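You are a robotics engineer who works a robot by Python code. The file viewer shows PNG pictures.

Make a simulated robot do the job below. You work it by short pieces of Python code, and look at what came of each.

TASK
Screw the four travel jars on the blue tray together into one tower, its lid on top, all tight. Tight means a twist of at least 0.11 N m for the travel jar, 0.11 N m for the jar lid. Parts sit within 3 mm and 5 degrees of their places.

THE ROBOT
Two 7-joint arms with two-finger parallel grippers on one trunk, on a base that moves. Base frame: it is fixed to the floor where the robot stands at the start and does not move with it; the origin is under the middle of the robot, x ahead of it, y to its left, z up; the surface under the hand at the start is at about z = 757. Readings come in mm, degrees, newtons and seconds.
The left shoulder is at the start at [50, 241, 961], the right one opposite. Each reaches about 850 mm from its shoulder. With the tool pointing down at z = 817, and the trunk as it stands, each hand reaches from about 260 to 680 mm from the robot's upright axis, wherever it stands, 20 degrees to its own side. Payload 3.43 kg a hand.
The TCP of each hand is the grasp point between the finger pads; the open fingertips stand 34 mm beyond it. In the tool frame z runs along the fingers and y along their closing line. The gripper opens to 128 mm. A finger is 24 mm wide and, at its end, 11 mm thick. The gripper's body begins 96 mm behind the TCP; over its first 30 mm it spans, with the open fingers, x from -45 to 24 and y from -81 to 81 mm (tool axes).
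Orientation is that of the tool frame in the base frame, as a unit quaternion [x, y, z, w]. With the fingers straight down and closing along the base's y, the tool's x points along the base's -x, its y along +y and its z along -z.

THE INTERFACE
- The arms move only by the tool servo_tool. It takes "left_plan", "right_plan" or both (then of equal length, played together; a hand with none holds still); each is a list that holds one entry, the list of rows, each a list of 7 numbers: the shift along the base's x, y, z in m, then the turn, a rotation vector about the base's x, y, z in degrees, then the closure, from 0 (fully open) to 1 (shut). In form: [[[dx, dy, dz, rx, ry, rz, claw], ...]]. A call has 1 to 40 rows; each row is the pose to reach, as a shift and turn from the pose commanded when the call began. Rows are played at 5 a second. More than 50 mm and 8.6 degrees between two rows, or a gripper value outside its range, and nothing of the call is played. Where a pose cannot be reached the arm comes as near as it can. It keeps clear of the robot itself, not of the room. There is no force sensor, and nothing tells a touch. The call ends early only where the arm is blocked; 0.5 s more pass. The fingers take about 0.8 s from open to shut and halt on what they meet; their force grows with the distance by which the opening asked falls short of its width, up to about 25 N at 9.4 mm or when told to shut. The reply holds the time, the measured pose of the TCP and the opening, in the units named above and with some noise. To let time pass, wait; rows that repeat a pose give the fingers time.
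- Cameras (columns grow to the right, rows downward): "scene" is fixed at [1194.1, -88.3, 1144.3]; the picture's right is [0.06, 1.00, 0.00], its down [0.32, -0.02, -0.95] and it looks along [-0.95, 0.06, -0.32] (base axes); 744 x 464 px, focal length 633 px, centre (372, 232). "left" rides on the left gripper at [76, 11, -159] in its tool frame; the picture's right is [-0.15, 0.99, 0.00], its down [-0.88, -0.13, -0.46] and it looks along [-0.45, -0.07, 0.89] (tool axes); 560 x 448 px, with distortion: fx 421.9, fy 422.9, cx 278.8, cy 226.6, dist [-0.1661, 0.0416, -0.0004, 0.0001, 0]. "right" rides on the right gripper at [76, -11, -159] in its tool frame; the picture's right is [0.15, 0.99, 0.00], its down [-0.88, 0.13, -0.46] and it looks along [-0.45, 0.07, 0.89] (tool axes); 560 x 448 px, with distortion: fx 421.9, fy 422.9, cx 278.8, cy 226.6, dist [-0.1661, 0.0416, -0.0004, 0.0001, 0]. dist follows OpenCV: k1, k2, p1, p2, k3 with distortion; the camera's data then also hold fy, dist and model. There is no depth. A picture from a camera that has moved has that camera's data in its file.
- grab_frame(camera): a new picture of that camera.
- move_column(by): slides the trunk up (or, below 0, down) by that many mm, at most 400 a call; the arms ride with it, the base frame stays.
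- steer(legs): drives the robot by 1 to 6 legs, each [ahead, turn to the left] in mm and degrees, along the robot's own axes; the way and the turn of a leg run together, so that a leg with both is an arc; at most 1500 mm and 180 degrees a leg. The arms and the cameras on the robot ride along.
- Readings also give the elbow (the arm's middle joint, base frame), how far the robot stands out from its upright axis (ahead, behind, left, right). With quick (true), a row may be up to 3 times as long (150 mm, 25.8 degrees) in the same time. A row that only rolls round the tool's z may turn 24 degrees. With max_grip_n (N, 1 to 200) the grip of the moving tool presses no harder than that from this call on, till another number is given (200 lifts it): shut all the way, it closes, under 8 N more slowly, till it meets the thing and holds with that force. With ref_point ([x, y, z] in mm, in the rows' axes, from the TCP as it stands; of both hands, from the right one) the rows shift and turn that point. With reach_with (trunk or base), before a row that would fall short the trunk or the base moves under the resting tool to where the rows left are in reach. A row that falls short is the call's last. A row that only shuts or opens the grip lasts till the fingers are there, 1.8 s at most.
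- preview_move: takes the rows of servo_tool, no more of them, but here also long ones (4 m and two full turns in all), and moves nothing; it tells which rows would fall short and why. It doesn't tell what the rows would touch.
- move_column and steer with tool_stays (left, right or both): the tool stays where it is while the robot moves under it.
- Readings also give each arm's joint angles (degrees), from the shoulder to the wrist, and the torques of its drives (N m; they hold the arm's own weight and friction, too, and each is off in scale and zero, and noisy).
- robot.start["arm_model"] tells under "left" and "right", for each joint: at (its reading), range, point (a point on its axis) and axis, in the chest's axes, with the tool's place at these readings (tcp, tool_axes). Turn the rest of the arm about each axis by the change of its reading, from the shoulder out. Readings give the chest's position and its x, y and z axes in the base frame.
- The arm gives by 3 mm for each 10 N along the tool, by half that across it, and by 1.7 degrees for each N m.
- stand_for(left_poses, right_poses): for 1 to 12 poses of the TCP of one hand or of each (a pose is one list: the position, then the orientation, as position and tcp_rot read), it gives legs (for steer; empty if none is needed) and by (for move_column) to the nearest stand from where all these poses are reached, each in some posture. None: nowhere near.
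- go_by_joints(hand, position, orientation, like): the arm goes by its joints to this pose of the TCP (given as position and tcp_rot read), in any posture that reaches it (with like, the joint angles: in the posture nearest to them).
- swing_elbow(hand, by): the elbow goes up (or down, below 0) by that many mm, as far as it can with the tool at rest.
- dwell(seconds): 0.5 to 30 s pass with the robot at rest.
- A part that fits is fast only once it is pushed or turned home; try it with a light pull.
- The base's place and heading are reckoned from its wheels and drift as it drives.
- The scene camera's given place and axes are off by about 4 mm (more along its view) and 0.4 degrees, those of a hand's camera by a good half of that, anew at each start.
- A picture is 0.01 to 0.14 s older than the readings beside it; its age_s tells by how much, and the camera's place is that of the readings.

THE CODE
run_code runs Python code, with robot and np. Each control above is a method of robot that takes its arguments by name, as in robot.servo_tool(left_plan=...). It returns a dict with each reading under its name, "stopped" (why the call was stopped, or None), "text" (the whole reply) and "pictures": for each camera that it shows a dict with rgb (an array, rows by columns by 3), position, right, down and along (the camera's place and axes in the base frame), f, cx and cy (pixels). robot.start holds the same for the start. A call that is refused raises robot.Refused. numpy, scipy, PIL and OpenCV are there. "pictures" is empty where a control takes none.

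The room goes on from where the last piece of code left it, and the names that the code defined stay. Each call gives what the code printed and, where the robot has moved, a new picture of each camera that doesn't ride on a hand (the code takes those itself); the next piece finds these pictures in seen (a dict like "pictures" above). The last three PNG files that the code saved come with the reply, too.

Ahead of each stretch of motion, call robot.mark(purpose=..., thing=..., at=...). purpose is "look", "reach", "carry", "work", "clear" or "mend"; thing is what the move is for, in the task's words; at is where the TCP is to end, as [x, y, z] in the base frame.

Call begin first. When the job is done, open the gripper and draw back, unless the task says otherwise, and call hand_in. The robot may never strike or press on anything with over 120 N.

Request:
begin()

```text
The code runs in /workdir/runs/start0.
time_s: 0.0
left_position: [322.1, 185.8, 986.1]
left_tcp_rot: [-0.001, 1.0, -0.002, 0.0]
left_grip_width: 128.2
left_joint angles: [129.9, 45.7, -85.4, 110.5, 129.6, -109.1, 73.0]
left_joint torques: [11.13, -2.88, 5.27, -3.39, 0.03, 0.04, 0.01]
left_elbow: [228.2, 448.4, 1108.4]
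right_position: [457.7, -218.0, 1114.8]
right_tcp_rot: [0.0, 1.0, 0.0, 0.0]
right_grip_width: 127.9
right_joint angles: [154.7, -17.6, 145.7, 52.3, -149.8, -111.6, -15.0]
right_joint torques: [6.87, 1.03, -2.37, -3.36, 0.06, -0.1, -0.01]
right_elbow: [189.9, -155.8, 1223.7]
trunk travel left (down, up): [-133.0, 268.0]
robot x, y, heading: [-1.6, 1.3, -0.0]
stands out: [504.0, 280.0, 510.0, 305.0]
chest position: [-0.6, 0.5, 961.6]
chest axes: [[1.0, 0.0, 0.0], [0.0, 1.0, 0.0], [0.0, 0.0, 1.0]]
at 0 s; pictures: scene
```

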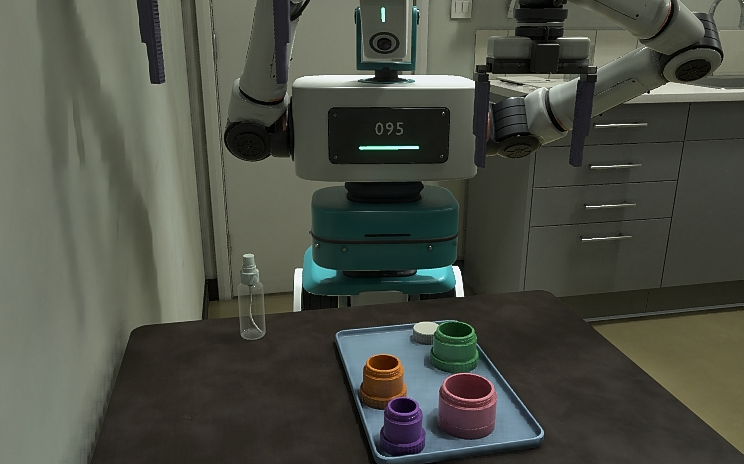

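```python
from PIL import Image
import cv2, json
print({k:v for k,v in robot.start.items() if k not in('pictures','text')})
P={}
for c in ['scene','left','right']:
    r=robot.grab_frame(camera=c)
    P[c]=r['pictures'][c]
    print(c,{k:v for k,v in P[c].items() if k!='rgb'})
im=Image.fromarray(P['scene']['rgb']).crop((320,300,560,464)).resize((1440,984),Image.LANCZOS); im.save('s.png')
Image.fromarray(P['left']['rgb']).resize((1120,896),Image.LANCZOS).save('l.png')
Image.fromarray(P['right']['rgb']).resize((1120,896),Image.LANCZOS).save('r.png')
```

```text
{'stopped': None, 'time_s': 0.0, 'left_position': [322.1, 185.8, 986.1], 'left_tcp_rot': [-0.001, 1.0, -0.002, 0.0], 'left_grip_width': 128.2, 'left_joint angles': [129.9, 45.7, -85.4, 110.5, 129.6, -109.1, 73.0], 'left_joint torques': [11.13, -2.88, 5.27, -3.39, 0.03, 0.04, 0.01], 'left_elbow': [228.2, 448.4, 1108.4], 'right_position': [457.7, -218.0, 1114.8], 'right_tcp_rot': [0.0, 1.0, 0.0, 0.0], 'right_grip_width': 127.9, 'right_joint angles': [154.7, -17.6, 145.7, 52.3, -149.8, -111.6, -15.0], 'right_joint torques': [6.87, 1.03, -2.37, -3.36, 0.06, -0.1, -0.01], 'right_elbow': [189.9, -155.8, 1223.7], 'trunk travel left (down, up)': [-133.0, 268.0], 'robot x, y, heading': [-1.6, 1.3, -0.0], 'stands out': [504.0, 280.0, 510.0, 305.0], 'chest position': [-0.6, 0.5, 961.6], 'chest axes': [[1.0, 0.0, 0.0], [0.0, 1.0, 0.0], [0.0, 0.0, 1.0]], 'arm_model': {'left': {'at': [129.86, 45.75, -85.35, 110.51, 129.6, -109.1, 73.05], 'range': [[-66.0, 170.0], [-23.0, 147.0], [-147.0, 147.0], [2.0, 144.0], [-164.0, 164.0], [-115.0, 115.0], [-172.0, 172.0]], 'point': [[50.0, 176.7, 0.0], [50.0, 241.1, 0.0], [99.8, 307.8, 41.6], [226.0, 449.3, 149.0], [266.1, 371.2, 192.7], [322.6, 187.1, 260.1], [322.6, 186.9, 205.1]], 'axis':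 [[0.0, -1.0, 0.0], [-0.6409, 0.0, 0.7676], [-0.5357, -0.7163, -0.4472], [0.6833, -0.0565, -0.7279], [-0.2769, 0.9024, -0.33], [-0.9561, -0.2931, 0.0009], [0.0, 0.0032, 1.0]], 'slides': [False, False, False, False, False, False, False], 'tcp': [322.6, 186.3, 24.1], 'tool_axes': [[-1.0, -0.0015, 0.0], [-0.0015, 1.0, -0.0032], [0.0, -0.0032, -1.0]]}, 'right': {'at': [154.66, -17.62, 145.7, 52.33, -149.83, -111.62, -14.97], 'range': [[-66.0, 170.0], [-23.0, 147.0], [-147.0, 147.0], [2.0, 144.0], [-164.0, 164.0], [-115.0, 115.0], [-172.0, 172.0]], 'point': [[50.0, -176.8, 0.0], [50.0, -241.2, 0.0], [87.9, -213.0, 80.1], [192.8, -158.0, 263.0], [275.5, -169.7, 314.5], [458.7, -218.7, 389.7], [458.7, -218.7, 334.7]], 'axis': [[0.0, -1.0, 0.0], [0.9038, 0.0, -0.428], [0.4079, 0.3028, 0.8614], [0.4022, 0.7874, -0.4672], [0.8981, -0.2401, 0.3685], [-0.2583, -0.9661, 0.0], [0.0, 0.0, -1.0]], 'slides': [False, False, False, False, False, False, False], 'tcp': [458.7, -218.7, 153.7], 'tool_axes': [[-1.0, -0.0001, 0.0], [-0.0001, 1.0, 0.0], [0.0, 0.0, -1.0]]}}}
scene {'position': array([1194.1,  -88.3, 1144.3]), 'right': array([0.0597, 0.9982, 0.    ]), 'down': array([ 0.3152, -0.0189, -0.9488]), 'along': array([-0.9471,  0.0567, -0.3158]), 'f': 633.3, 'cx': 372.0, 'cy': 232.0, 'age_s': 0.098}
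left {'position': array([ 246.9,  196.8, 1143.7]), 'right': array([ 0.1475,  0.989 , -0.0023]), 'down': array([ 0.8806, -0.1303,  0.4555]), 'along': array([ 0.4502, -0.0692, -0.8902]), 'f': 421.9, 'cx': 278.8, 'cy': 226.6, 'fy': 422.9, 'dist': array([-1.661e-01,  4.160e-02, -4.000e-04,  1.000e-04,  0.000e+00]), 'model': 'radial', 'age_s': 0.048}
right {'position': array([ 382.4, -230.7, 1274.4]), 'right': array([-1.448e-01,  9.894e-01,  5.000e-04]), 'down': array([0.8807, 0.1287, 0.4559]), 'along': array([ 0.451 ,  0.0665, -0.89  ]), 'f': 421.9, 'cx': 278.8, 'cy': 226.6, 'fy': 422.9, 'dist': array([-1.661e-01,  4.160e-02, -4.000e-04,  1.000e-04,  0.000e+00]), 'model': 'radial', 'age_s': 0.044}
at 0 s; pictures: s.png, l.png, r.png
```

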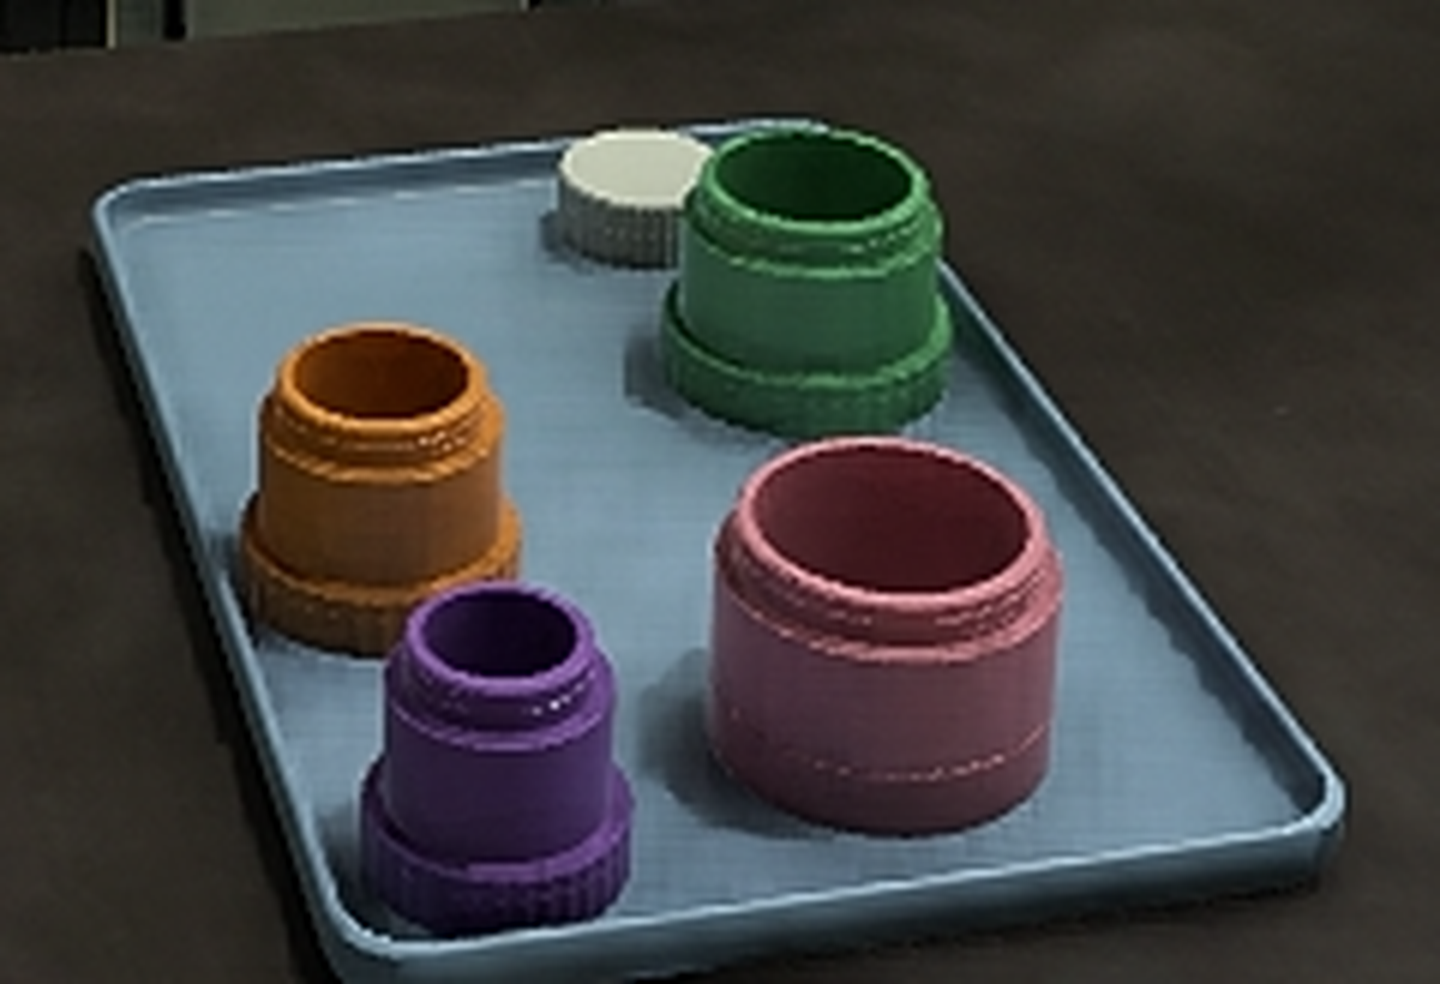

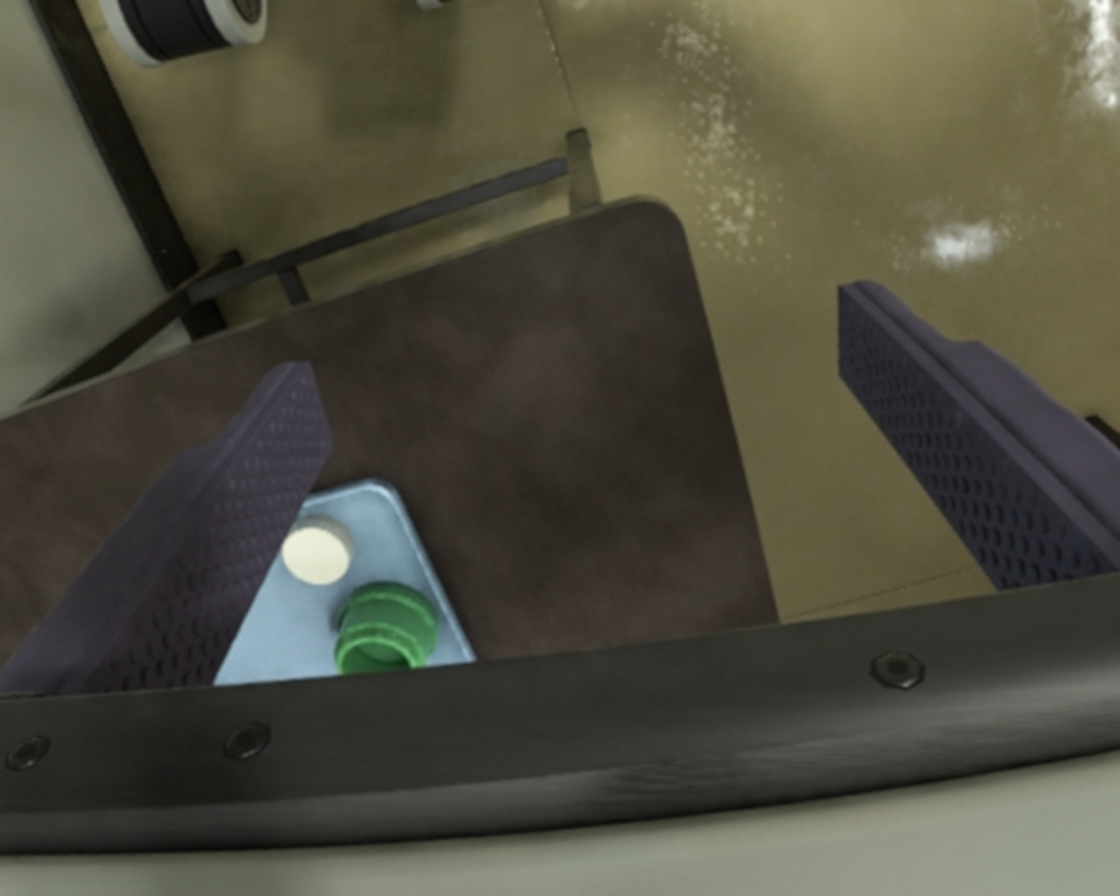

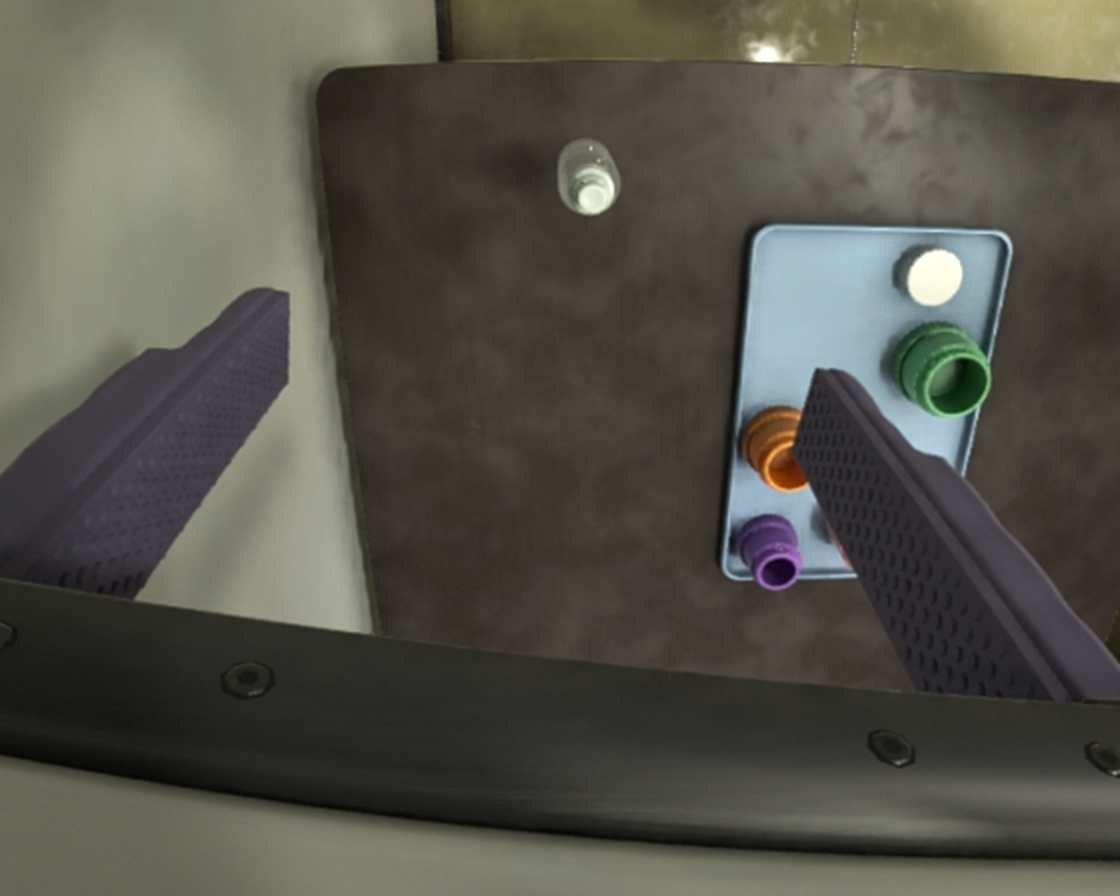

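```python
from scipy.spatial.transform import Rotation as R
from scipy.optimize import least_squares
def proj(c,X):
    X=np.atleast_2d(np.array(X,float))-c['position']
    x=X@c['right'];y=X@c['down'];z=X@c['along']
    x=x/z;y=y/z
    if 'dist' in c:
        k1,k2,p1,p2,k3=c['dist'];r2=x*x+y*y
        s=1+k1*r2+k2*r2**2+k3*r2**3
        x,y=x*s+2*p1*x*y+p2*(r2+2*x*x),y*s+p1*(r2+2*y*y)+2*p2*x*y
    return np.stack([c['cx']+c['f']*x,c['cy']+c.get('fy',c['f'])*y],1)
def ray(c,u,v):
    if 'dist' in c:
        K=np.array([[c['f'],0,c['cx']],[0,c['fy'],c['cy']],[0,0,1]])
        x,y=cv2.undistortPointsIter(np.array([[[u,v]]],float),K,np.array(c['dist']),None,None,(3,100,1e-9))[0,0]
    else: x=(u-c['cx'])/c['f'];y=(v-c['cy'])/c['f']
    d=x*c['right']+y*c['down']+c['along'];return d/np.linalg.norm(d)
def onz(c,u,v,z):
    d=ray(c,u,v);return c['position']+d*(z-c['position'][2])/d[2]
def tri(obs):
    A=np.zeros((3,3));b=np.zeros(3)
    for c,u,v in obs:
        d=ray(c,u,v);M=np.eye(3)-np.outer(d,d);A+=M;b+=M@c['position']
    X=np.linalg.solve(A,b)
    return X,[np.round(proj(c,X)[0]-[u,v],1) for c,u,v in obs]
S,L,Rr=P['scene'],P['left'],P['right']
def sc(u,v): return (S,320+u/6,300+v/6)
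print('lid',tri([sc(640,166),(L,316/2,555/2),(Rr,934/2,277/2)]))
print('green',tri([sc(813,178),(Rr,956/2,384/2)]))
print('purple',tri([sc(499,630),(Rr,777/2,570/2)]))
print('orange',tri([sc(382,374),(Rr,789/2,464/2)]))
for n,(u,v) in dict(pink=(890,518)).items():
    for z in [795,800,805,810]: print(n,onz(*sc(u,v),z))
def crop(c,box,s,name):
    Image.fromarray(c['rgb']).crop(box).resize(((box[2]-box[0])*s,(box[3]-box[1])*s),Image.BICUBIC).save(name)
crop(Rr,(350,100,520,310),6,'r.png')
crop(L,(100,220,260,350),6,'l.png')
```

```text
lid (array([477.98343817,  25.56516929, 772.5934497 ]), [array([1.3, 2.9]), array([-4.1,  1.9]), array([ 2.8, -1.2])])
green (array([537.57525988,  46.67311227, 802.61304423]), [array([-1.4,  0.9]), array([1.6, 0.4])])
purple (array([687.96341722, -31.24767664, 804.14602312]), [array([-2.5,  1. ]), array([1.8, 0.4])])
orange (array([607.74620346, -44.12770991, 802.91696998]), [array([-3. ,  1.2]), array([2.7, 0.5])])
pink [644.17635801  41.92199588 795.        ]
pink [652.04815363  40.05795356 800.        ]
pink [659.91994925  38.19391125 805.        ]
pink [667.79174487  36.32986894 810.        ]
at 0 s; pictures: r.png, l.png
```

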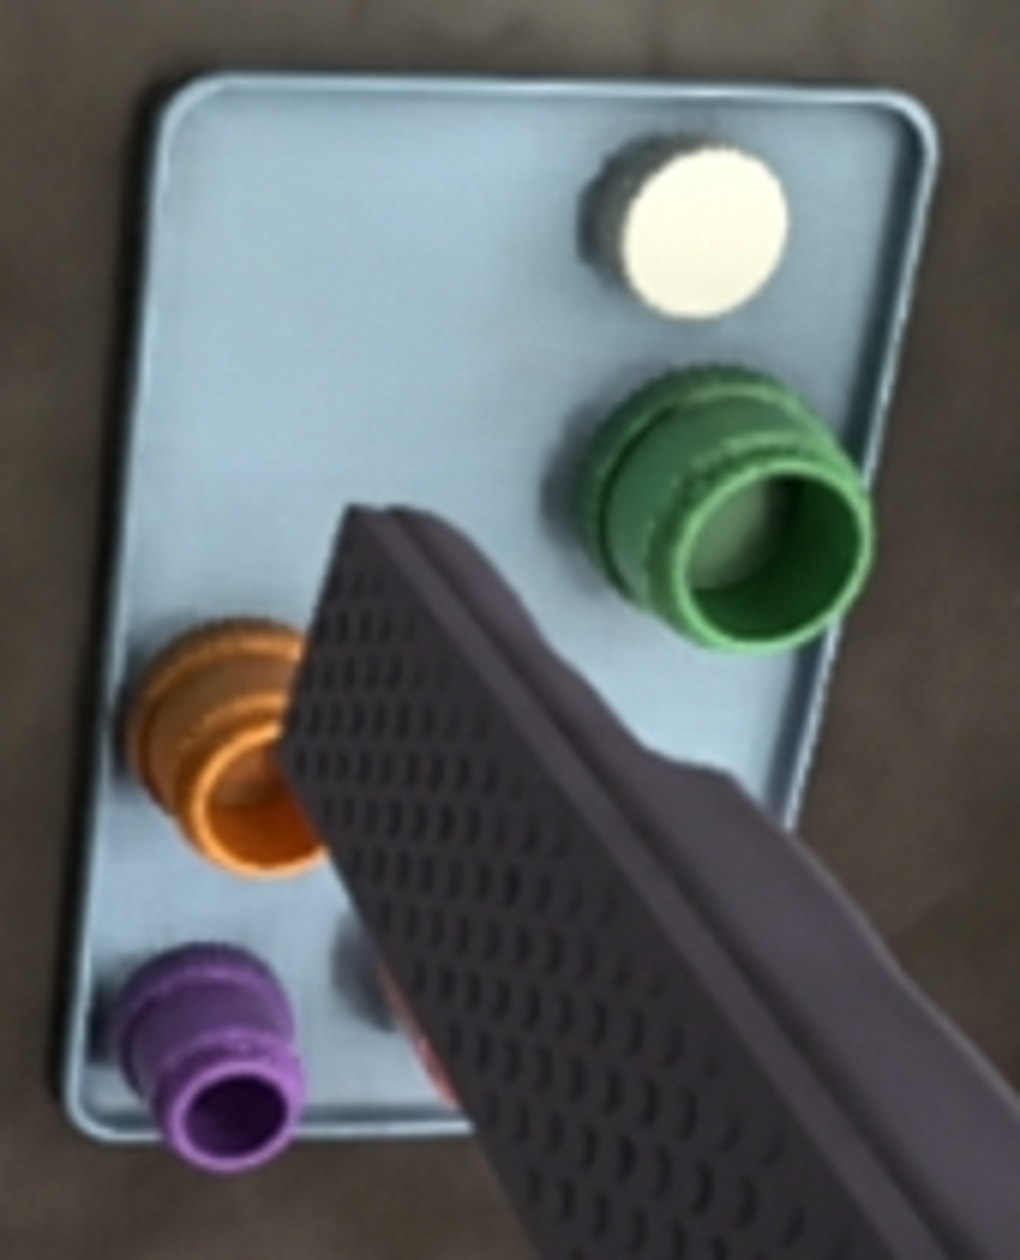

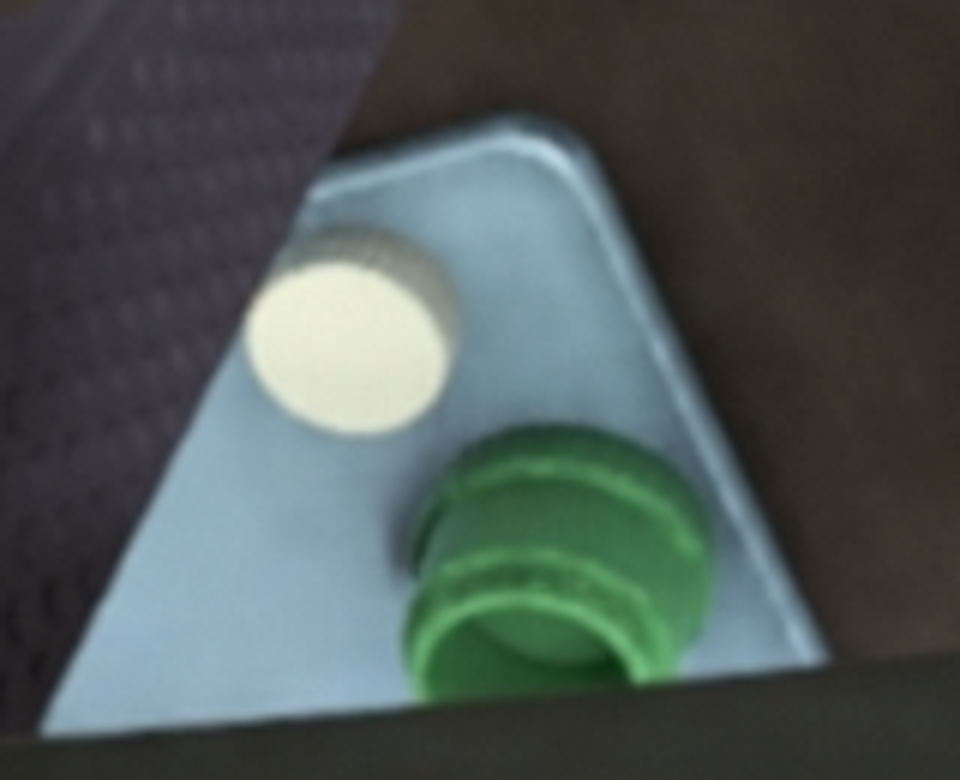

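```python
np.set_printoptions(precision=1,suppress=True,linewidth=160)
print('table pts R')
for u,v in [(330,72),(440,62),(800,64),(1110,82),(318,110),(375,630)]: print(onz(Rr,u/2,v/2,757))
print('table pts L')
for u,v in [(10,415),(300,310),(630,198),(685,225),(778,620)]: print(onz(L,u/2,v/2,757))
print('table S')
for u,v in [(135,328),(88,460),(545,291),(300,311),(744,455)]: print(onz(S,u,v,757))
print('wall base R',onz(Rr,452/2,0,0),onz(Rr,452/2,28,0))
print('wall base L',onz(L,85/2,0,0),onz(L,190/2,250/2,0),onz(L,228/2,330/2,0))
print('wall base S',onz(S,212,300,0))
print('wheel L',[onz(L,u/2,v/2,100) for u,v in [(150,62),(255,45)]], onz(L,435/2,3,40))
print('bar L',[onz(L,u/2,v/2,z) for u,v,z in [(578,133,0),(235,255,0),(565,168,200),(190,297,200)]])
print('bottle',onz(Rr,585/2,165/2,757),onz(S,253,334,757),tri([(S,248,256),(Rr,592/2,198/2)]))
print('tray corners', tri([sc(105,195),(Rr,350+178/6,100+90/6)]),tri([sc(345,940),(Rr,350+80/6,100+1125/6)]),onz(*sc(1335,805),768),onz(Rr,350+922/6,100+108/6,768))
print(robot.preview_move.__doc__)
```

```text
table pts R
[ 417.9 -359.   757. ]
[ 404.9 -295.5  757. ]
[373.6 -89.5 757. ]
[342.8 106.7 757. ]
[ 440.4 -364.9  757. ]
[ 819.3 -311.3  757. ]
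table pts L
[ 376.2 -123.5  757. ]
[347.6  55.1 757. ]
[319.4 218.2 757. ]
[335.1 241.8 757. ]
[569.3 277.9 757. ]
table S
[ 417.5 -357.7  757. ]
[ 687.2 -322.6  757. ]
[330.3 225.6 757. ]
[ 378.2 -141.1  757. ]
[716.7 290.9 757. ]
wall base R [ 352.6 -382.4    0. ] [ 427.5 -374.2    0. ]
wall base L [  83.7 -402.     0. ] [ 432.1 -357.4    0. ] [ 556.  -337.8    0. ]
wall base S [-1349.3  -629.4     0. ]
wheel L [array([ 184.2, -289.9,  100. ]), array([ 192.6, -156.2,  100. ])] [186.6  53.9  40. ]
bar L [array([367.4, 203. ,   0. ]), array([ 450.9, -293.9,    0. ]), array([381.2, 182.7, 200. ]), array([ 454.2, -278.6,  200. ])]
bottle [ 451.6 -203.8  757. ] [ 444. -199.  757.] (array([ 451.1, -200.8,  868. ]), [array([-2.5,  0.3]), array([ 3.2, -0. ])])
tray corners (array([471.2, -91.5, 769. ]), [array([-2. ,  0.7]), array([2.3, 0.2])]) (array([717.9, -55.6, 771.9]), [array([-0.8,  0.3]), array([0.6, 0.1])]) [689. 106. 768.] [446.8  64.8 768. ]
None
at 0 s; pictures: none, as the robot has not moved
```

```python
AM=robot.start['arm_model']
def fk(h,q,full=False):
    m=AM[h];Rm=np.eye(3);t=np.zeros(3);pts=[]
    for i in range(7):
        p=np.array(m['point'][i]);a=np.array(m['axis'][i]);a=a/np.linalg.norm(a)
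        pts.append(Rm@p+t)
        Ri=R.from_rotvec(a*np.radians(q[i]-m['at'][i])).as_matrix()
        t=Rm@(p-Ri@p)+t;Rm=Rm@Ri
    T=Rm@np.array(m['tcp'])+t;A=Rm@np.array(m['tool_axes']).T
    return (T,A,np.array(pts)) if full else (T,A)
def ik(h,p,A,q0,w=0.02):
    rg=np.array(AM[h]['range']);q0=np.clip(np.array(q0,float),rg[:,0]+.1,rg[:,1]-.1)
    def f(q):
        T,B=fk(h,q);return np.r_[T-p,200*R.from_matrix(B@A.T).as_rotvec(),w*(q-q0)]
    s=least_squares(f,q0,bounds=(rg[:,0],rg[:,1]));return s.x,np.linalg.norm(s.fun[:6])
def down(yaw): return R.from_euler('z',yaw,degrees=True).as_matrix()@np.diag([-1.,1,-1])
def side(az,th):
    az,th=np.radians([az,th]);z=np.array([np.cos(az)*np.cos(th),np.sin(az)*np.cos(th),-np.sin(th)])
    x=np.array([np.cos(az)*np.sin(th),np.sin(az)*np.sin(th),np.cos(th)]);return np.stack([x,np.cross(z,x),z],1)
def stand(ahead,turn):
    t=np.radians(turn)
    p=np.array([ahead*np.sin(t)/t,ahead*(1-np.cos(t))/t,0]) if turn else np.array([ahead,0,0.])
    return p,R.from_euler('z',turn,degrees=True).as_matrix()
J=dict(pink=np.array([657,39.]),green=np.array([538,47.]),orange=np.array([608,-44.]),purple=np.array([688,-31.]),lid=np.array([478,26.]))
def q(A): return list(R.from_matrix(A).as_quat())
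Al=side(-75,25)
lp=[list(np.r_[J['pink'],780]-20*Al[:,2])+q(Al)]
rp=[[*J['pink'],z]+q(down(0)) for z in (846,960)]+[[*J[n],812]+q(down(0)) for n in('green','orange','purple')]+[[*J['lid'],797]+q(down(0))]
r=robot.stand_for(left_poses=lp,right_poses=rp);print(r['text'])
for ah,tu,col in [(100,10,0),(100,10,80),(110,15,80),(90,15,80)]:
    p0,Rb=stand(ah,tu);p0=p0+[0,0,961.6+col]
    print('stand',ah,tu,col)
    for n,p in [('g',[*J['green'],812]),('T1',[*J['pink'],846]),('p',[*J['purple'],812]),('T4',[*J['pink'],945]),('lid',[*J['lid'],797])]:
        qq,e=ik('right',Rb.T@(p-p0),Rb.T@down(0),[100,20,100,50,-110,-90,0]);print(n,qq,round(e,1),Rb@fk('right',qq,1)[2][3]+p0)
    for az in(-90,-70,-50):
        A=side(az,25);qq,e=ik('left',Rb.T@(np.r_[J['pink'],780]-20*A[:,2]-p0),Rb.T@A,AM['left']['at']);print('L',az,qq,round(e,1),Rb@fk('left',qq,1)[2][3]+p0)
Image.fromarray(S['rgb']).crop((200,0,744,330)).resize((1632,990),Image.LANCZOS).save('s.png')
```

```text
legs: [[0.0, 49.4], [691.5, 0.0], [0.0, -79.4]]
by: 0.0
stand 100 10 0
g [  98.2  -23.   147.     2.  -138.5 -115.    33.5] 116.8 [455.9 -60.5 986.5]
T1 [ 102.6  -19.6  106.8    2.  -103.1 -110.4   28. ] 42.2 [ 463.8  -84.7 1021. ]
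p [ 119.5  -23.   147.    49.7 -138.2  -84.5    2.2] 24.5 [ 427.6  -65.4 1089.6]
T4 [ 122.   -23.   147.    21.6 -138.8 -107.8   20.7] 20.8 [ 421.8  -66.5 1100.9]
lid [ 128.1  -23.   147.    84.7 -121.6  -93.8  -24.5] 174.3 [ 405.8  -69.3 1127.2]
L -90 [ 81.6  19.8 -88.4  57.  148.7 -62.9  97. ] 0.0 [382.8 390.9 918.4]
L -70 [  88.2   31.6 -100.6   85.1  147.5  -28.2  113.4] 0.0 [351.6 445.8 949.1]
L -50 [ 106.5   28.1 -124.7  103.4  164.     8.5  119.2] 0.0 [ 352.9  431.7 1030.3]
stand 100 10 80
g [  89.1  -23.   147.     2.  -141.9 -111.6   32.8] 117.3 [ 456.2  -60.4 1020.2]
T1 [  94.1  -20.   105.5    2.  -104.4 -104.    28. ] 49.3 [ 468.4  -82.  1057.5]
p [ 111.4  -23.   147.    50.6 -136.6  -76.7    1. ] 28.4 [ 442.8  -62.8 1131.7]
T4 [ 104.6  -19.4  107.1    2.  -102.8 -111.7   28. ] 39.4 [ 461.9  -85.8 1111.2]
lid [  84.8  -23.   147.     2.  -141.5 -115.    33.3] 160.1 [453.8 -60.8 998.6]
L -90 [ 73.1  16.2 -87.2  49.2 146.7 -63.5  88.7] 0.0 [381.3 371.4 954.3]
L -70 [ 76.3  29.4 -97.3  79.4 146.6 -27.7 104. ] 0.0 [350.5 435.  973. ]
L -50 [ 41.4  25.6 -53.6  97.8  58.4 -38.5 168.8] 0.1 [281.4 407.1 834.5]
stand 110 15 80
g [ 113.1  -23.   147.    63.3 -126.5  -90.    -4.9] 135.4 [ 454.3  -27.7 1139.7]
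T1 [ 113.6  -23.   147.    47.7 -136.1  -86.6    8.1] 55.7 [ 453.5  -27.9 1141.9]
p [ 118.5  -23.   147.    69.  -133.3  -69.    -7.1] 23.3 [ 444.2  -30.4 1165.1]
T4 [ 123.4  -23.   147.    45.3 -137.9  -96.    10.4] 45.8 [ 433.1  -33.4 1187. ]
lid [ 126.6  -23.   147.   111.5 -107.7  -75.7  -49.2] 154.9 [ 424.8  -35.6 1200.9]
L -90 [ 73.    7.5 -86.3  42.6 144.9 -66.4  88. ] 0.0 [375.9 357.  951.9]
L -70 [ 75.9  22.2 -96.6  75.5 145.  -29.6 104.7] 0.0 [344.4 429.5 967.5]
L -50 [ 44.4  20.3 -58.   94.6  59.4 -38.2 167.5] 0.1 [278.6 404.4 836.9]
stand 90 15 80
g [ 108.8  -23.   147.    50.5 -131.2  -93.2    5.3] 122.9 [ 440.9  -28.6 1119.1]
T1 [ 112.9  -23.   147.    45.7 -137.2  -84.9    9.5] 42.9 [ 434.8  -30.2 1138.9]
p [ 117.4  -23.   147.    65.9 -134.8  -67.9   -4.5] 12.4 [ 426.7  -32.4 1160. ]
T4 [ 122.7  -23.   147.    43.7 -138.7  -93.9   11.4] 33.0 [ 415.1  -35.5 1183.8]
lid [ 123.3  -23.   147.   100.  -112.5  -78.   -38. ] 148.8 [ 413.6  -35.9 1186.5]
L -90 [ 73.2   0.2 -83.   27.6 143.2 -73.6  84.4] 0.1 [367.  316.7 954. ]
L -70 [ 74.9  19.4 -94.1  68.9 144.7 -33.7 103.5] 0.0 [331.6 413.4 962. ]
L -50 [ 49.7  20.3 -62.7  89.6  64.8 -34.3 166.1] 0.1 [275.8 405.4 856.4]
at 0 s; pictures: scene, s.png
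```

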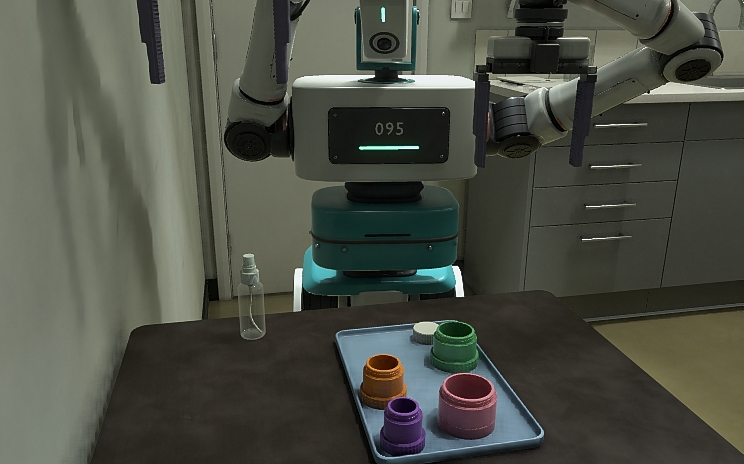

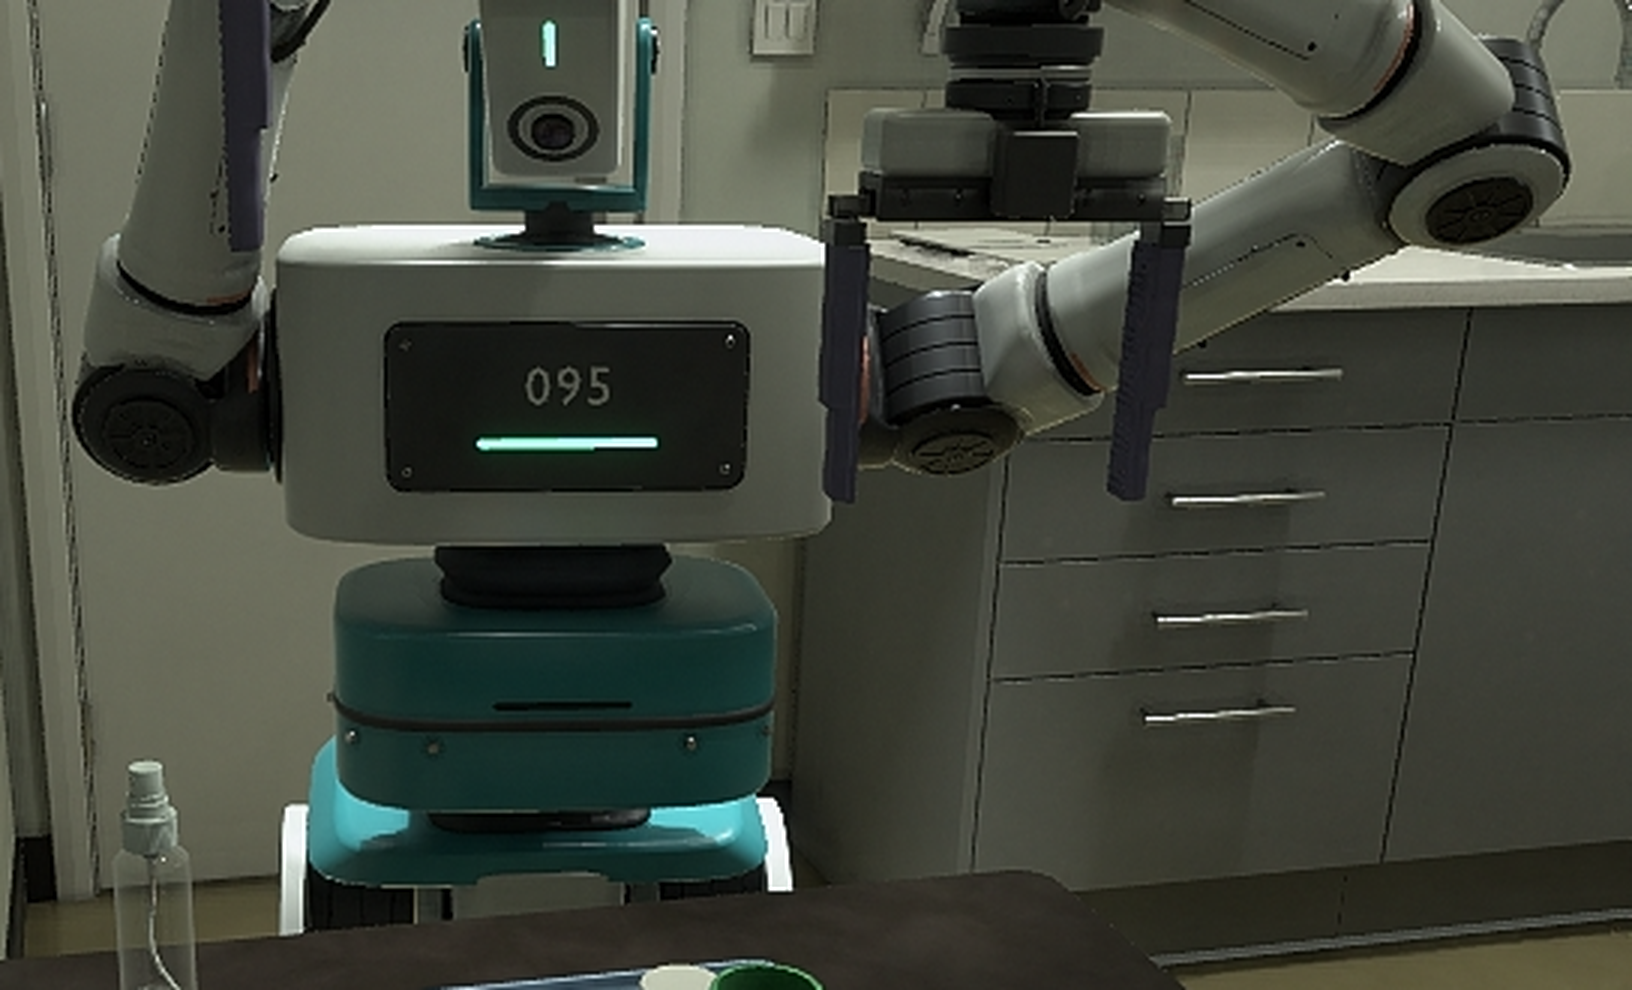

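```python
def wall_clear(p): return (p[1]-(-375+(p[0]-427)*0.135))*0.99
for ah,tu,col in [(130,10,150),(130,20,100),(130,20,200),(120,25,200),(130,30,200)]:
    p0,Rb=stand(ah,tu);p0=p0+[0,0,961.6+col]
    print('stand',ah,tu,col)
    qq=np.array([80,20,-70,80,80,-90,0.])
    for n,p in [('g',[*J['green'],812]),('T1',[*J['pink'],846]),('p',[*J['purple'],812]),('T4',[*J['pink'],960]),('lid',[*J['lid'],797])]:
        q1,e=ik('right',Rb.T@(p-p0),Rb.T@down(50),qq);el=Rb@fk('right',q1,1)[2][3]+p0;print(n,q1,round(e,1),el,round(wall_clear(el)))
    for az in(-90,-75,-60):
        A=side(az,25);q1,e=ik('left',Rb.T@(np.r_[J['pink'],780]-20*A[:,2]-p0),Rb.T@A,AM['left']['at']);print('L',az,q1,round(e,1),Rb@fk('left',q1,1)[2][3]+p0)
r=robot.grab_frame(camera='scene');print(r.keys(),r['text'])
for rows in ([[0.05,0.15,-0.15,0,0,0,0]],[[0.0,0.1,-0.3,0,0,0,0]]):
    r=robot.preview_move(right_plan=[rows]);print(r)
```

```text
stand 130 10 150
g [ 70.6  19.3 -79.3 101.2  72.8 -97.3  39.1] 0.0 [ 514.1 -251.1 1016. ] 111
T1 [ 77.9  15.7 -76.6  75.4  76.1 -96.6  17.6] 0.0 [ 525.1 -229.7 1052.4] 131
p [ 74.6  24.5 -76.8  75.3  74.7 -92.7   8.9] 0.0 [ 516.4 -277.8 1038.8] 84
T4 [  88.9   14.1  -71.9   73.3   83.6 -106.7   18.1] 0.0 [ 531.1 -220.8 1111.8] 139
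lid [ 66.2  22.9 -80.9 114.7  69.7 -98.4  48.6] 0.0 [ 503.8 -271.3  996.1] 92
L -90 [ 65.7  17.6 -88.   51.8 146.  -59.1  82.7] 0.0 [394.6 378.9 988. ]
L -75 [ 65.6  27.9 -93.   73.9 146.2 -33.1  92.5] 0.0 [368.3 427.6 993.6]
L -60 [  70.5   31.8 -104.2   89.3  150.7   -6.1   98.8] 0.0 [ 363.5  446.7 1015.4]
stand 130 20 100
g [  74.1   34.4  -74.4  114.    80.5 -101.1   46.9] 0.0 [ 553.7 -248.3  993.5] 108
T1 [  80.    33.   -72.    89.9   81.4 -102.4   24.7] 0.0 [ 560.3 -239.1 1020.7] 117
p [ 75.9  43.  -72.1  90.3  79.7 -98.1  15. ] 0.0 [ 544.4 -292.3 1009.2] 66
T4 [  91.9   29.9  -67.9   84.4   89.4 -113.1   24.8] 0.0 [ 565.  -222.1 1078.6] 133
lid [  70.6   36.7  -75.9  126.9   78.8 -101.    57.3] 0.0 [ 547.  -261.8  979.6] 96
L -90 [ 70.7  -0.4 -86.2  37.2 143.1 -67.9  85.6] 0.0 [374.7 345.6 960.4]
L -75 [ 71.6  13.1 -93.   65.8 143.3 -39.4  99.1] 0.0 [347.5 413.1 963.7]
L -60 [  79.6   17.4 -107.6   83.4  150.7  -10.6  106.9] 0.0 [ 344.   437.2 1001. ]
stand 130 20 200
g [ 62.4  34.2 -79.1 109.9  67.  -92.8  43. ] 0.0 [ 535.3 -253.6 1041.2] 106
T1 [ 70.4  32.9 -76.1  88.1  73.6 -92.3  22.9] 0.0 [ 550.2 -242.  1075.5] 115
p [ 66.9  41.6 -76.3  86.3  73.1 -86.9  13.1] 0.0 [ 535.5 -289.3 1069.9] 70
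T4 [  81.4   32.8  -71.4   89.7   82.5 -103.7   24.8] 0.0 [ 561.4 -237.7 1127.4] 118
lid [ 56.9  36.8 -80.9 121.5  61.8 -93.8  51.7] 0.0 [ 521.4 -271.4 1022.3] 90
L -90 [ 62.1 -13.9 -80.6   7.6 138.1 -74.4  68.8] 10.7 [ 371.3  268.  1025.8]
L -75 [ 59.2   5.6 -88.   47.6 142.2 -45.2  84.6] 0.0 [ 339.2  367.2 1002.9]
L -60 [ 60.3  13.7 -96.4  68.6 142.9 -17.4  96.1] 0.0 [ 321.9  407.6 1008. ]
stand 120 25 200
g [ 61.3  41.7 -77.8 113.3  67.7 -91.5  44. ] 0.0 [ 540.7 -253.7 1047.9] 105
T1 [ 69.2  40.8 -74.8  91.8  74.4 -91.7  23.7] 0.0 [ 554.1 -243.5 1078.7] 113
p [ 65.5  49.5 -75.3  89.5  74.3 -85.6  13.6] 0.0 [ 537.8 -290.  1076.5] 69
T4 [  80.3   40.8  -70.2   93.4   83.3 -103.8   25.5] 0.0 [ 564.8 -238.7 1126.8] 116
lid [ 55.8  44.  -79.6 124.7  62.1 -92.1  52.9] 0.0 [ 527.7 -270.6 1031.5] 90
L -90 [ 62.4 -18.9 -81.2   7.6 136.2 -70.6  70.1] 29.9 [ 341.6  265.5 1031.2]
L -75 [ 59.3  -9.2 -84.4  26.8 140.2 -55.3  79.5] 0.1 [ 325.8  312.9 1008.5]
L -60 [ 59.2   4.1 -93.6  57.5 140.5 -24.5  95.2] 0.0 [ 299.9  379.7 1001.2]
stand 130 30 200
g [ 59.2  50.1 -77.3 120.3  67.6 -89.9  48.1] 0.0 [ 561.8 -252.7 1056. ] 103
T1 [ 67.1  50.7 -74.  100.1  75.6 -90.5  27.3] 0.0 [ 572.3 -249.5 1084.6] 105
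p [ 63.4  59.9 -75.5  97.4  75.9 -83.1  16.7] 0.0 [ 552.6 -296.4 1089.1] 61
T4 [  78.7   50.7  -68.9  101.7   85.4 -103.5   29.1] 0.0 [ 582.3 -244.1 1127.5] 109
lid [ 53.4  51.6 -79.5 131.   61.  -90.4  57.2] 0.0 [ 549.9 -265.9 1040.6] 92
L -90 [ 62.2 -23.  -89.    8.8 141.5 -68.1  70.7] 37.6 [ 329.3  269.  1032.2]
L -75 [ 59.3 -23.  -81.1   8.3 137.6 -62.6  73.8] 1.9 [ 324.7  266.6 1022.4]
L -60 [ 58.3  -3.  -93.5  52.3 138.8 -27.5  94.7] 0.0 [291.7 367.  998.5]
dict_keys(['stopped', 'text', 'taken', 'pictures']) taken
{'stopped': None, 'text': "right hand would fall short: row 1 (row 1: the arm would meet the robot's body; short by 207.0 mm and 0.0 degrees; another posture of the arm reaches the last pose; with reach_with the robot looks for a place from which the rows are in reach)", 'right hand would fall short': "row 1 (row 1: the arm would meet the robot's body; short by 207.0 mm and 0.0 degrees; another posture of the arm reaches the last pose; with reach_with the robot looks for a place from which the rows are in reach)", 'pictures': {}}
{'stopped': None, 'text': "right hand would fall short: row 1 (row 1: the arm would meet the robot's body; short by 303.0 mm and 0.0 degrees; another posture of the arm reaches the last pose; with reach_with the robot looks for a place from which the rows are in reach)", 'right hand would fall short': "row 1 (row 1: the arm would meet the robot's body; short by 303.0 mm and 0.0 degrees; another posture of the arm reaches the last pose; with reach_with the robot looks for a place from which the rows are in reach)", 'pictures': {}}
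at 0 s; pictures: scene
```

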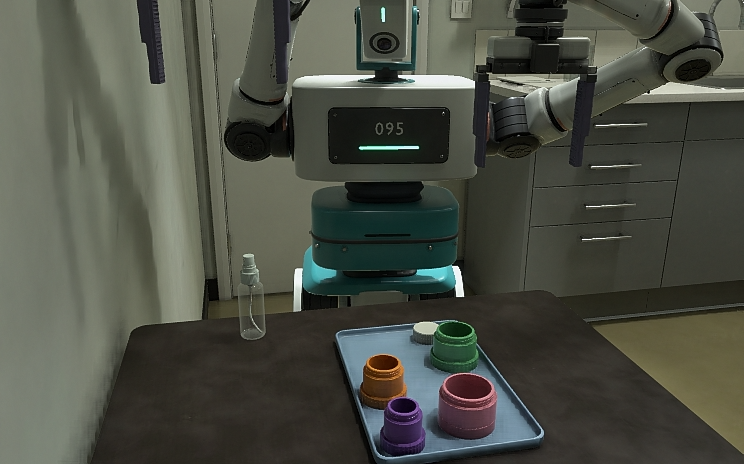

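```python
import copy
def ikb(h,p,A,q0,lo,hi,w=0.02):
    lo=np.array(lo,float);hi=np.array(hi,float);q0=np.clip(np.array(q0,float),lo+.1,hi-.1)
    def f(q):
        T,B=fk(h,q);return np.r_[T-p,200*(B[:,2]-A[:,2]),w*(q-q0)]
    s=least_squares(f,q0,bounds=(lo,hi));return s.x,np.linalg.norm(s.fun[:6])
for cx,cy,tu,col in [(120,100,30,0),(110,150,25,0),(110,150,35,0),(110,200,20,0),(100,250,15,0),(100,250,25,0),(100,330,8,0),(100,250,15,80)]:
    p0=np.array([cx,cy,961.6+col]);Rb=R.from_euler('z',tu,degrees=True).as_matrix()
    print('stand',cx,cy,tu,col)
    for n,p in [('g',[*J['green'],812]),('T1',[*J['pink'],846]),('p',[*J['purple'],812]),('T4',[*J['pink'],960]),('lid',[*J['lid'],797])]:
        q1,e=ikb('right',Rb.T@(p-p0),down(0),[130,-10,140,70,-140,-90,0],[-66,-23,-147,2,-164,-115,-172],[170,147,147,144,164,115,172]);el=Rb@fk('right',q1,1)[2][3]+p0;print('  ',n,q1,round(e,1),Rb.T@(p-p0))
    for az in(-75,-60,-45):
        A=side(az,25);q1,e=ik('left',Rb.T@(np.r_[J['pink'],780]-20*A[:,2]-p0),Rb.T@A,AM['left']['at']);print('   L',az,q1,round(e,1),Rb@fk('left',q1,1)[2][3]+p0)
```

```text
stand 120 100 30 0
   g [ 155.8  -23.   147.   126.2 -132.7  -59.8    0. ] 42.4 [ 335.5 -254.9 -149.6]
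   T1 [ 145.2  -23.   141.3  103.1 -138.3  -65.9    0. ] 0.0 [ 434.6 -321.3 -115.6]
   p [ 135.1  -16.5  130.2  101.6 -132.1  -64.3    0. ] 0.0 [ 426.4 -397.4 -149.6]
   T4 [ 151.6  -23.   135.2   90.6 -144.4  -84.1    0. ] 0.0 [ 434.6 -321.3   -1.6]
   lid [ 162.8  -23.   147.   141.8 -129.6  -53.2    0.3] 49.0 [ 273.  -243.1 -164.6]
   L -75 [ 81.8 -10.8 -92.1  53.2 142.6 -43.6 110.1] 0.0 [339.3 415.4 917.8]
   L -60 [  94.1   -6.6 -109.5   73.7  155.4  -13.3  120.1] 0.0 [334.4 439.7 977. ]
   L -45 [ 108.9  -13.1 -123.3   85.7  164.    12.5  136.5] 0.0 [ 333.4  402.  1047.5]
stand 110 150 25 0
   g [ 154.9  -23.   147.   124.4 -134.4  -58.2   -0.1] 29.5 [ 344.4 -274.2 -149.6]
   T1 [ 140.8  -23.   136.9   99.1 -135.5  -68.7   -0. ] 0.0 [ 448.8 -331.8 -115.6]
   p [ 133.1  -13.4  130.5   95.5 -133.6  -65.4   -0. ] 0.0 [ 447.4 -408.3 -149.6]
   T4 [ 147.7  -21.9  131.7   86.6 -142.3  -85.8   -0. ] 0.0 [ 448.8 -331.8   -1.6]
   lid [ 161.6  -23.   147.   139.3 -132.1  -51.5    0. ] 33.5 [ 281.1 -267.9 -164.6]
   L -75 [ 82.6 -11.5 -93.8  53.5 142.  -38.  113.9] 0.0 [357.1 441.5 921.7]
   L -60 [  97.2   -9.7 -113.6   72.6  162.7   -7.5  119.6] 0.0 [356.  453.3 991.5]
   L -45 [ 114.1  -19.7 -128.8   83.1  164.    16.8  148.5] 0.1 [ 345.5  394.4 1067.3]
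stand 110 150 35 0
   g [ 161.1  -23.   144.3  134.8 -140.   -49.7    0. ] 0.0 [ 291.5 -329.9 -149.6]
   T1 [ 140.6  -18.8  125.7  107.9 -134.2  -67.3   -0. ] 0.0 [ 384.4 -404.7 -115.6]
   p [ 134.5   -6.8  120.9  103.7 -132.7  -63.2    0. ] 0.0 [ 369.7 -479.8 -149.6]
   T4 [ 149.6  -18.3  122.    95.5 -144.8  -83.3    0. ] 0.0 [ 384.4 -404.7   -1.6]
   lid [ 166.2  -23.   145.8  144.  -142.8  -46.6   -0. ] 13.5 [ 230.3 -312.7 -164.6]
   L -75 [ 79.2 -23.  -90.   45.6 137.5 -41.8 111.6] 15.8 [316.1 418.3 909.6]
   L -60 [  90.3  -21.5 -106.3   59.1  149.4  -18.4  124.2] 0.0 [318.6 430.2 957.3]
   L -45 [ 102.4  -23.  -118.4   73.3  164.     6.7  132. ] 11.6 [ 316.   421.  1011.9]
stand 110 200 20 0
   g [ 154.4  -23.   147.   123.5 -135.9  -56.7   -0. ] 18.9 [ 349.9 -290.2 -149.6]
   T1 [ 138.5  -22.3  134.9   96.2 -134.6  -70.1   -0. ] 0.0 [ 458.9 -338.4 -115.6]
   p [ 131.5  -11.3  130.9   90.7 -134.7  -66.4   -0. ] 0.0 [ 464.1 -414.8 -149.6]
   T4 [ 146.3  -20.1  131.6   83.6 -142.7  -86.1    0. ] 0.0 [ 458.9 -338.4   -1.6]
   lid [ 160.9  -23.   147.   137.8 -134.2  -49.7   -0. ] 19.9 [ 286.3 -289.4 -164.6]
   L -75 [ 84.5 -11.4 -97.1  55.9 142.3 -31.  118.6] 0.0 [382.5 469.7 930.2]
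   L -60 [ 100.1  -12.3 -117.    73.   164.    -1.4  124.9] 0.0 [ 381.3  466.4 1004.9]
   L -45 [ 116.   -23.  -131.8   81.3  164.    19.1  155.4] 8.4 [ 362.2  404.9 1072.3]
stand 100 250 15 0
   g [ 152.1  -23.   147.   119.6 -137.4  -55.5   -0. ] 4.9 [ 370.5 -309.4 -149.6]
   T1 [ 135.7  -18.8  134.9   89.2 -136.   -71.2   -0. ] 0.0 [ 483.4 -348.  -115.6]
   p [ 128.4   -7.6  131.8   81.3 -136.7  -68.7   -0. ] 0.0 [ 495.2 -423.6 -149.6]
   T4 [ 143.1  -16.2  132.    76.4 -143.4  -87.2    0. ] 0.0 [ 483.4 -348.    -1.6]
   lid [ 157.9  -23.   147.   133.3 -136.   -48.7   -0. ] 4.5 [ 307.1 -314.2 -164.6]
   L -75 [ 85.  -14.  -98.4  51.8 142.1 -28.1 121.5] 0.0 [394.9 481.3 933. ]
   L -60 [ 101.6  -16.3 -120.3   68.3  164.     1.   131.3] 0.0 [ 391.7  470.5 1010.5]
   L -45 [ 112.   -23.  -131.5   75.5  164.    17.4  154.4] 21.0 [ 375.9  433.9 1054.2]
stand 100 250 25 0
   g [ 149.4  -23.   132.3  128.  -133.2  -55.8    0. ] 0.0 [ 311.2 -369.1 -149.6]
   T1 [ 137.5  -13.4  126.1   98.8 -136.   -68.5   -0. ] 0.0 [ 415.6 -426.6 -115.6]
   p [ 131.2   -1.1  123.1   90.8 -135.7  -65.9   -0. ] 0.0 [ 414.2 -503.2 -149.6]
   T4 [ 146.1  -12.5  122.9   86.4 -145.3  -84.2    0. ] 0.0 [ 415.6 -426.6   -1.6]
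   lid [ 154.4  -23.   130.9  140.7 -132.6  -49.3    0. ] 0.0 [ 247.9 -362.8 -164.6]
   L -75 [ 78.5 -23.  -90.   48.  128.1 -31.2 123.6] 23.0 [348.9 478.2 906.3]
   L -60 [ 77.6 -23.  -90.   56.6  89.5 -22.7 167.1] 5.3 [348.1 477.8 902.1]
   L -45 [  91.3  -23.  -109.5   59.9  113.2   -6.1  172. ] 44.6 [354.  481.7 961. ]
stand 100 330 8 0
   g [ 144.5  -23.   139.3  113.3 -133.9  -59.3   -0. ] 0.0 [ 394.4 -341.2 -149.6]
   T1 [ 132.   -13.8  134.6   80.2 -137.9  -73.1   -0. ] 0.0 [ 511.1 -365.7 -115.6]
   p [ 123.9   -2.   132.7   67.9 -139.2  -72.6    0. ] 0.0 [ 532.  -439.3 -149.6]
   T4 [ 138.8  -10.9  132.2   66.5 -144.3  -89.2    0. ] 0.0 [ 511.1 -365.7   -1.6]
   lid [ 148.1  -23.   137.4  126.2 -131.6  -53.6   -0. ] 0.0 [ 332.  -353.6 -164.6]
   L -75 [  86.2  -18.9 -101.6   45.4  142.2  -23.4  126.8] 0.0 [415.8 497.9 938.3]
   L -60 [ 103.3  -23.  -125.9   61.   164.     3.8  141.6] 3.5 [ 406.5  479.2 1014.4]
   L -45 [ 104.9  -23.  -129.4   67.3  164.    16.2  150.4] 41.9 [ 405.4  479.8 1021.3]
stand 100 250 15 80
   g [ 139.1  -23.   147.   122.  -121.9  -46.9    0. ] 5.8 [ 370.5 -309.4 -229.6]
   T1 [ 128.4  -18.2  137.8   93.2 -130.1  -61.1    0. ] 0.0 [ 483.4 -348.  -195.6]
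   p [ 120.9   -6.4  134.8   83.7 -131.3  -59.6    0. ] 0.0 [ 495.2 -423.6 -229.6]
   T4 [ 138.3  -18.5  133.9   86.3 -138.4  -75.8    0. ] 0.0 [ 483.4 -348.   -81.6]
   lid [ 141.2  -23.   147.   135.3 -112.3  -41.2   -0. ] 4.3 [ 307.1 -314.2 -244.6]
   L -75 [ 72.9 -16.7 -95.3  43.1 138.8 -29.6 110.9] 0.0 [382.3 463.1 954.3]
   L -60 [  86.7  -16.5 -118.6   61.7  164.     1.6  117.6] 0.0 [ 394.3  469.8 1015. ]
   L -45 [  95.1  -23.  -131.5   69.   164.    21.7  140.7] 17.1 [ 390.9  437.9 1053.3]
at 0 s; pictures: none, as the robot has not moved
```

```python
for z in (0,200,350,700):
    print(z,[onz(L,u,0,z)[:2] for u in (0,60,130,215,300,400,559)])
print([onz(L,u/2,v/2,350) for u,v in [(105,0),(150,65),(255,42),(250,5),(435,8)]])
g=(255*(L['rgb']/255.)**0.6).astype(np.uint8)
Image.fromarray(g).crop((0,0,340,220)).resize((1360,880),Image.BICUBIC).save('l.png')
g=(255*(Rr['rgb']/255.)**0.6).astype(np.uint8)
Image.fromarray(g).resize((1120,896),Image.BICUBIC).save('r.png')
for st in [dict(right_poses=[[*J['pink'],846]+q(down(0))]),dict(right_poses=[[*J['pink'],846]+q(down(50)),[*J['purple'],812]+q(down(50))]),dict(left_poses=[[*J['purple'],812]+q(down(0))]),dict(left_poses=lp)]:
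    print(robot.stand_for(**st)['text'])
```

```text
0 [array([  55.4, -521.1]), array([  94.8, -354.2]), array([ 135.3, -169.7]), array([176.2,  43.9]), array([209.3, 253. ]), array([239.5, 502.9]), array([272.8, 935.6])]
200 [array([  88.9, -395.6]), array([ 121.4, -257.8]), array([ 154.8, -105.6]), array([188.6,  70.6]), array([215.8, 243.2]), array([240.8, 449.3]), array([268.3, 806.4])]
350 [array([ 114. , -301.4]), array([ 141.3, -185.6]), array([169.4, -57.5]), array([197.9,  90.7]), array([220.8, 235.8]), array([241.8, 409.2]), array([264.9, 709.5])]
700 [array([172.6, -81.7]), array([187.9, -16.9]), array([203.6,  54.6]), array([219.5, 137.5]), array([232.3, 218.6]), array([244. , 315.5]), array([256.9, 483.4])]
[array([ 138. , -199.7,  350. ]), array([ 201.8, -174.1,  350. ]), array([203.1, -71. , 350. ]), array([171.7, -67.5, 350. ]), array([205.1,  93.7, 350. ])]
legs: [[75.0, 0.0], [0.0, 30.0]]
by: 0.0
legs: [[75.0, 0.0], [0.0, 30.0]]
by: 0.0
legs: [[0.0, -45.0], [106.1, 0.0], [0.0, 15.0]]
by: 0.0
legs: [[75.0, 0.0]]
by: 0.0
at 0 s; pictures: scene, l.png, r.png
```

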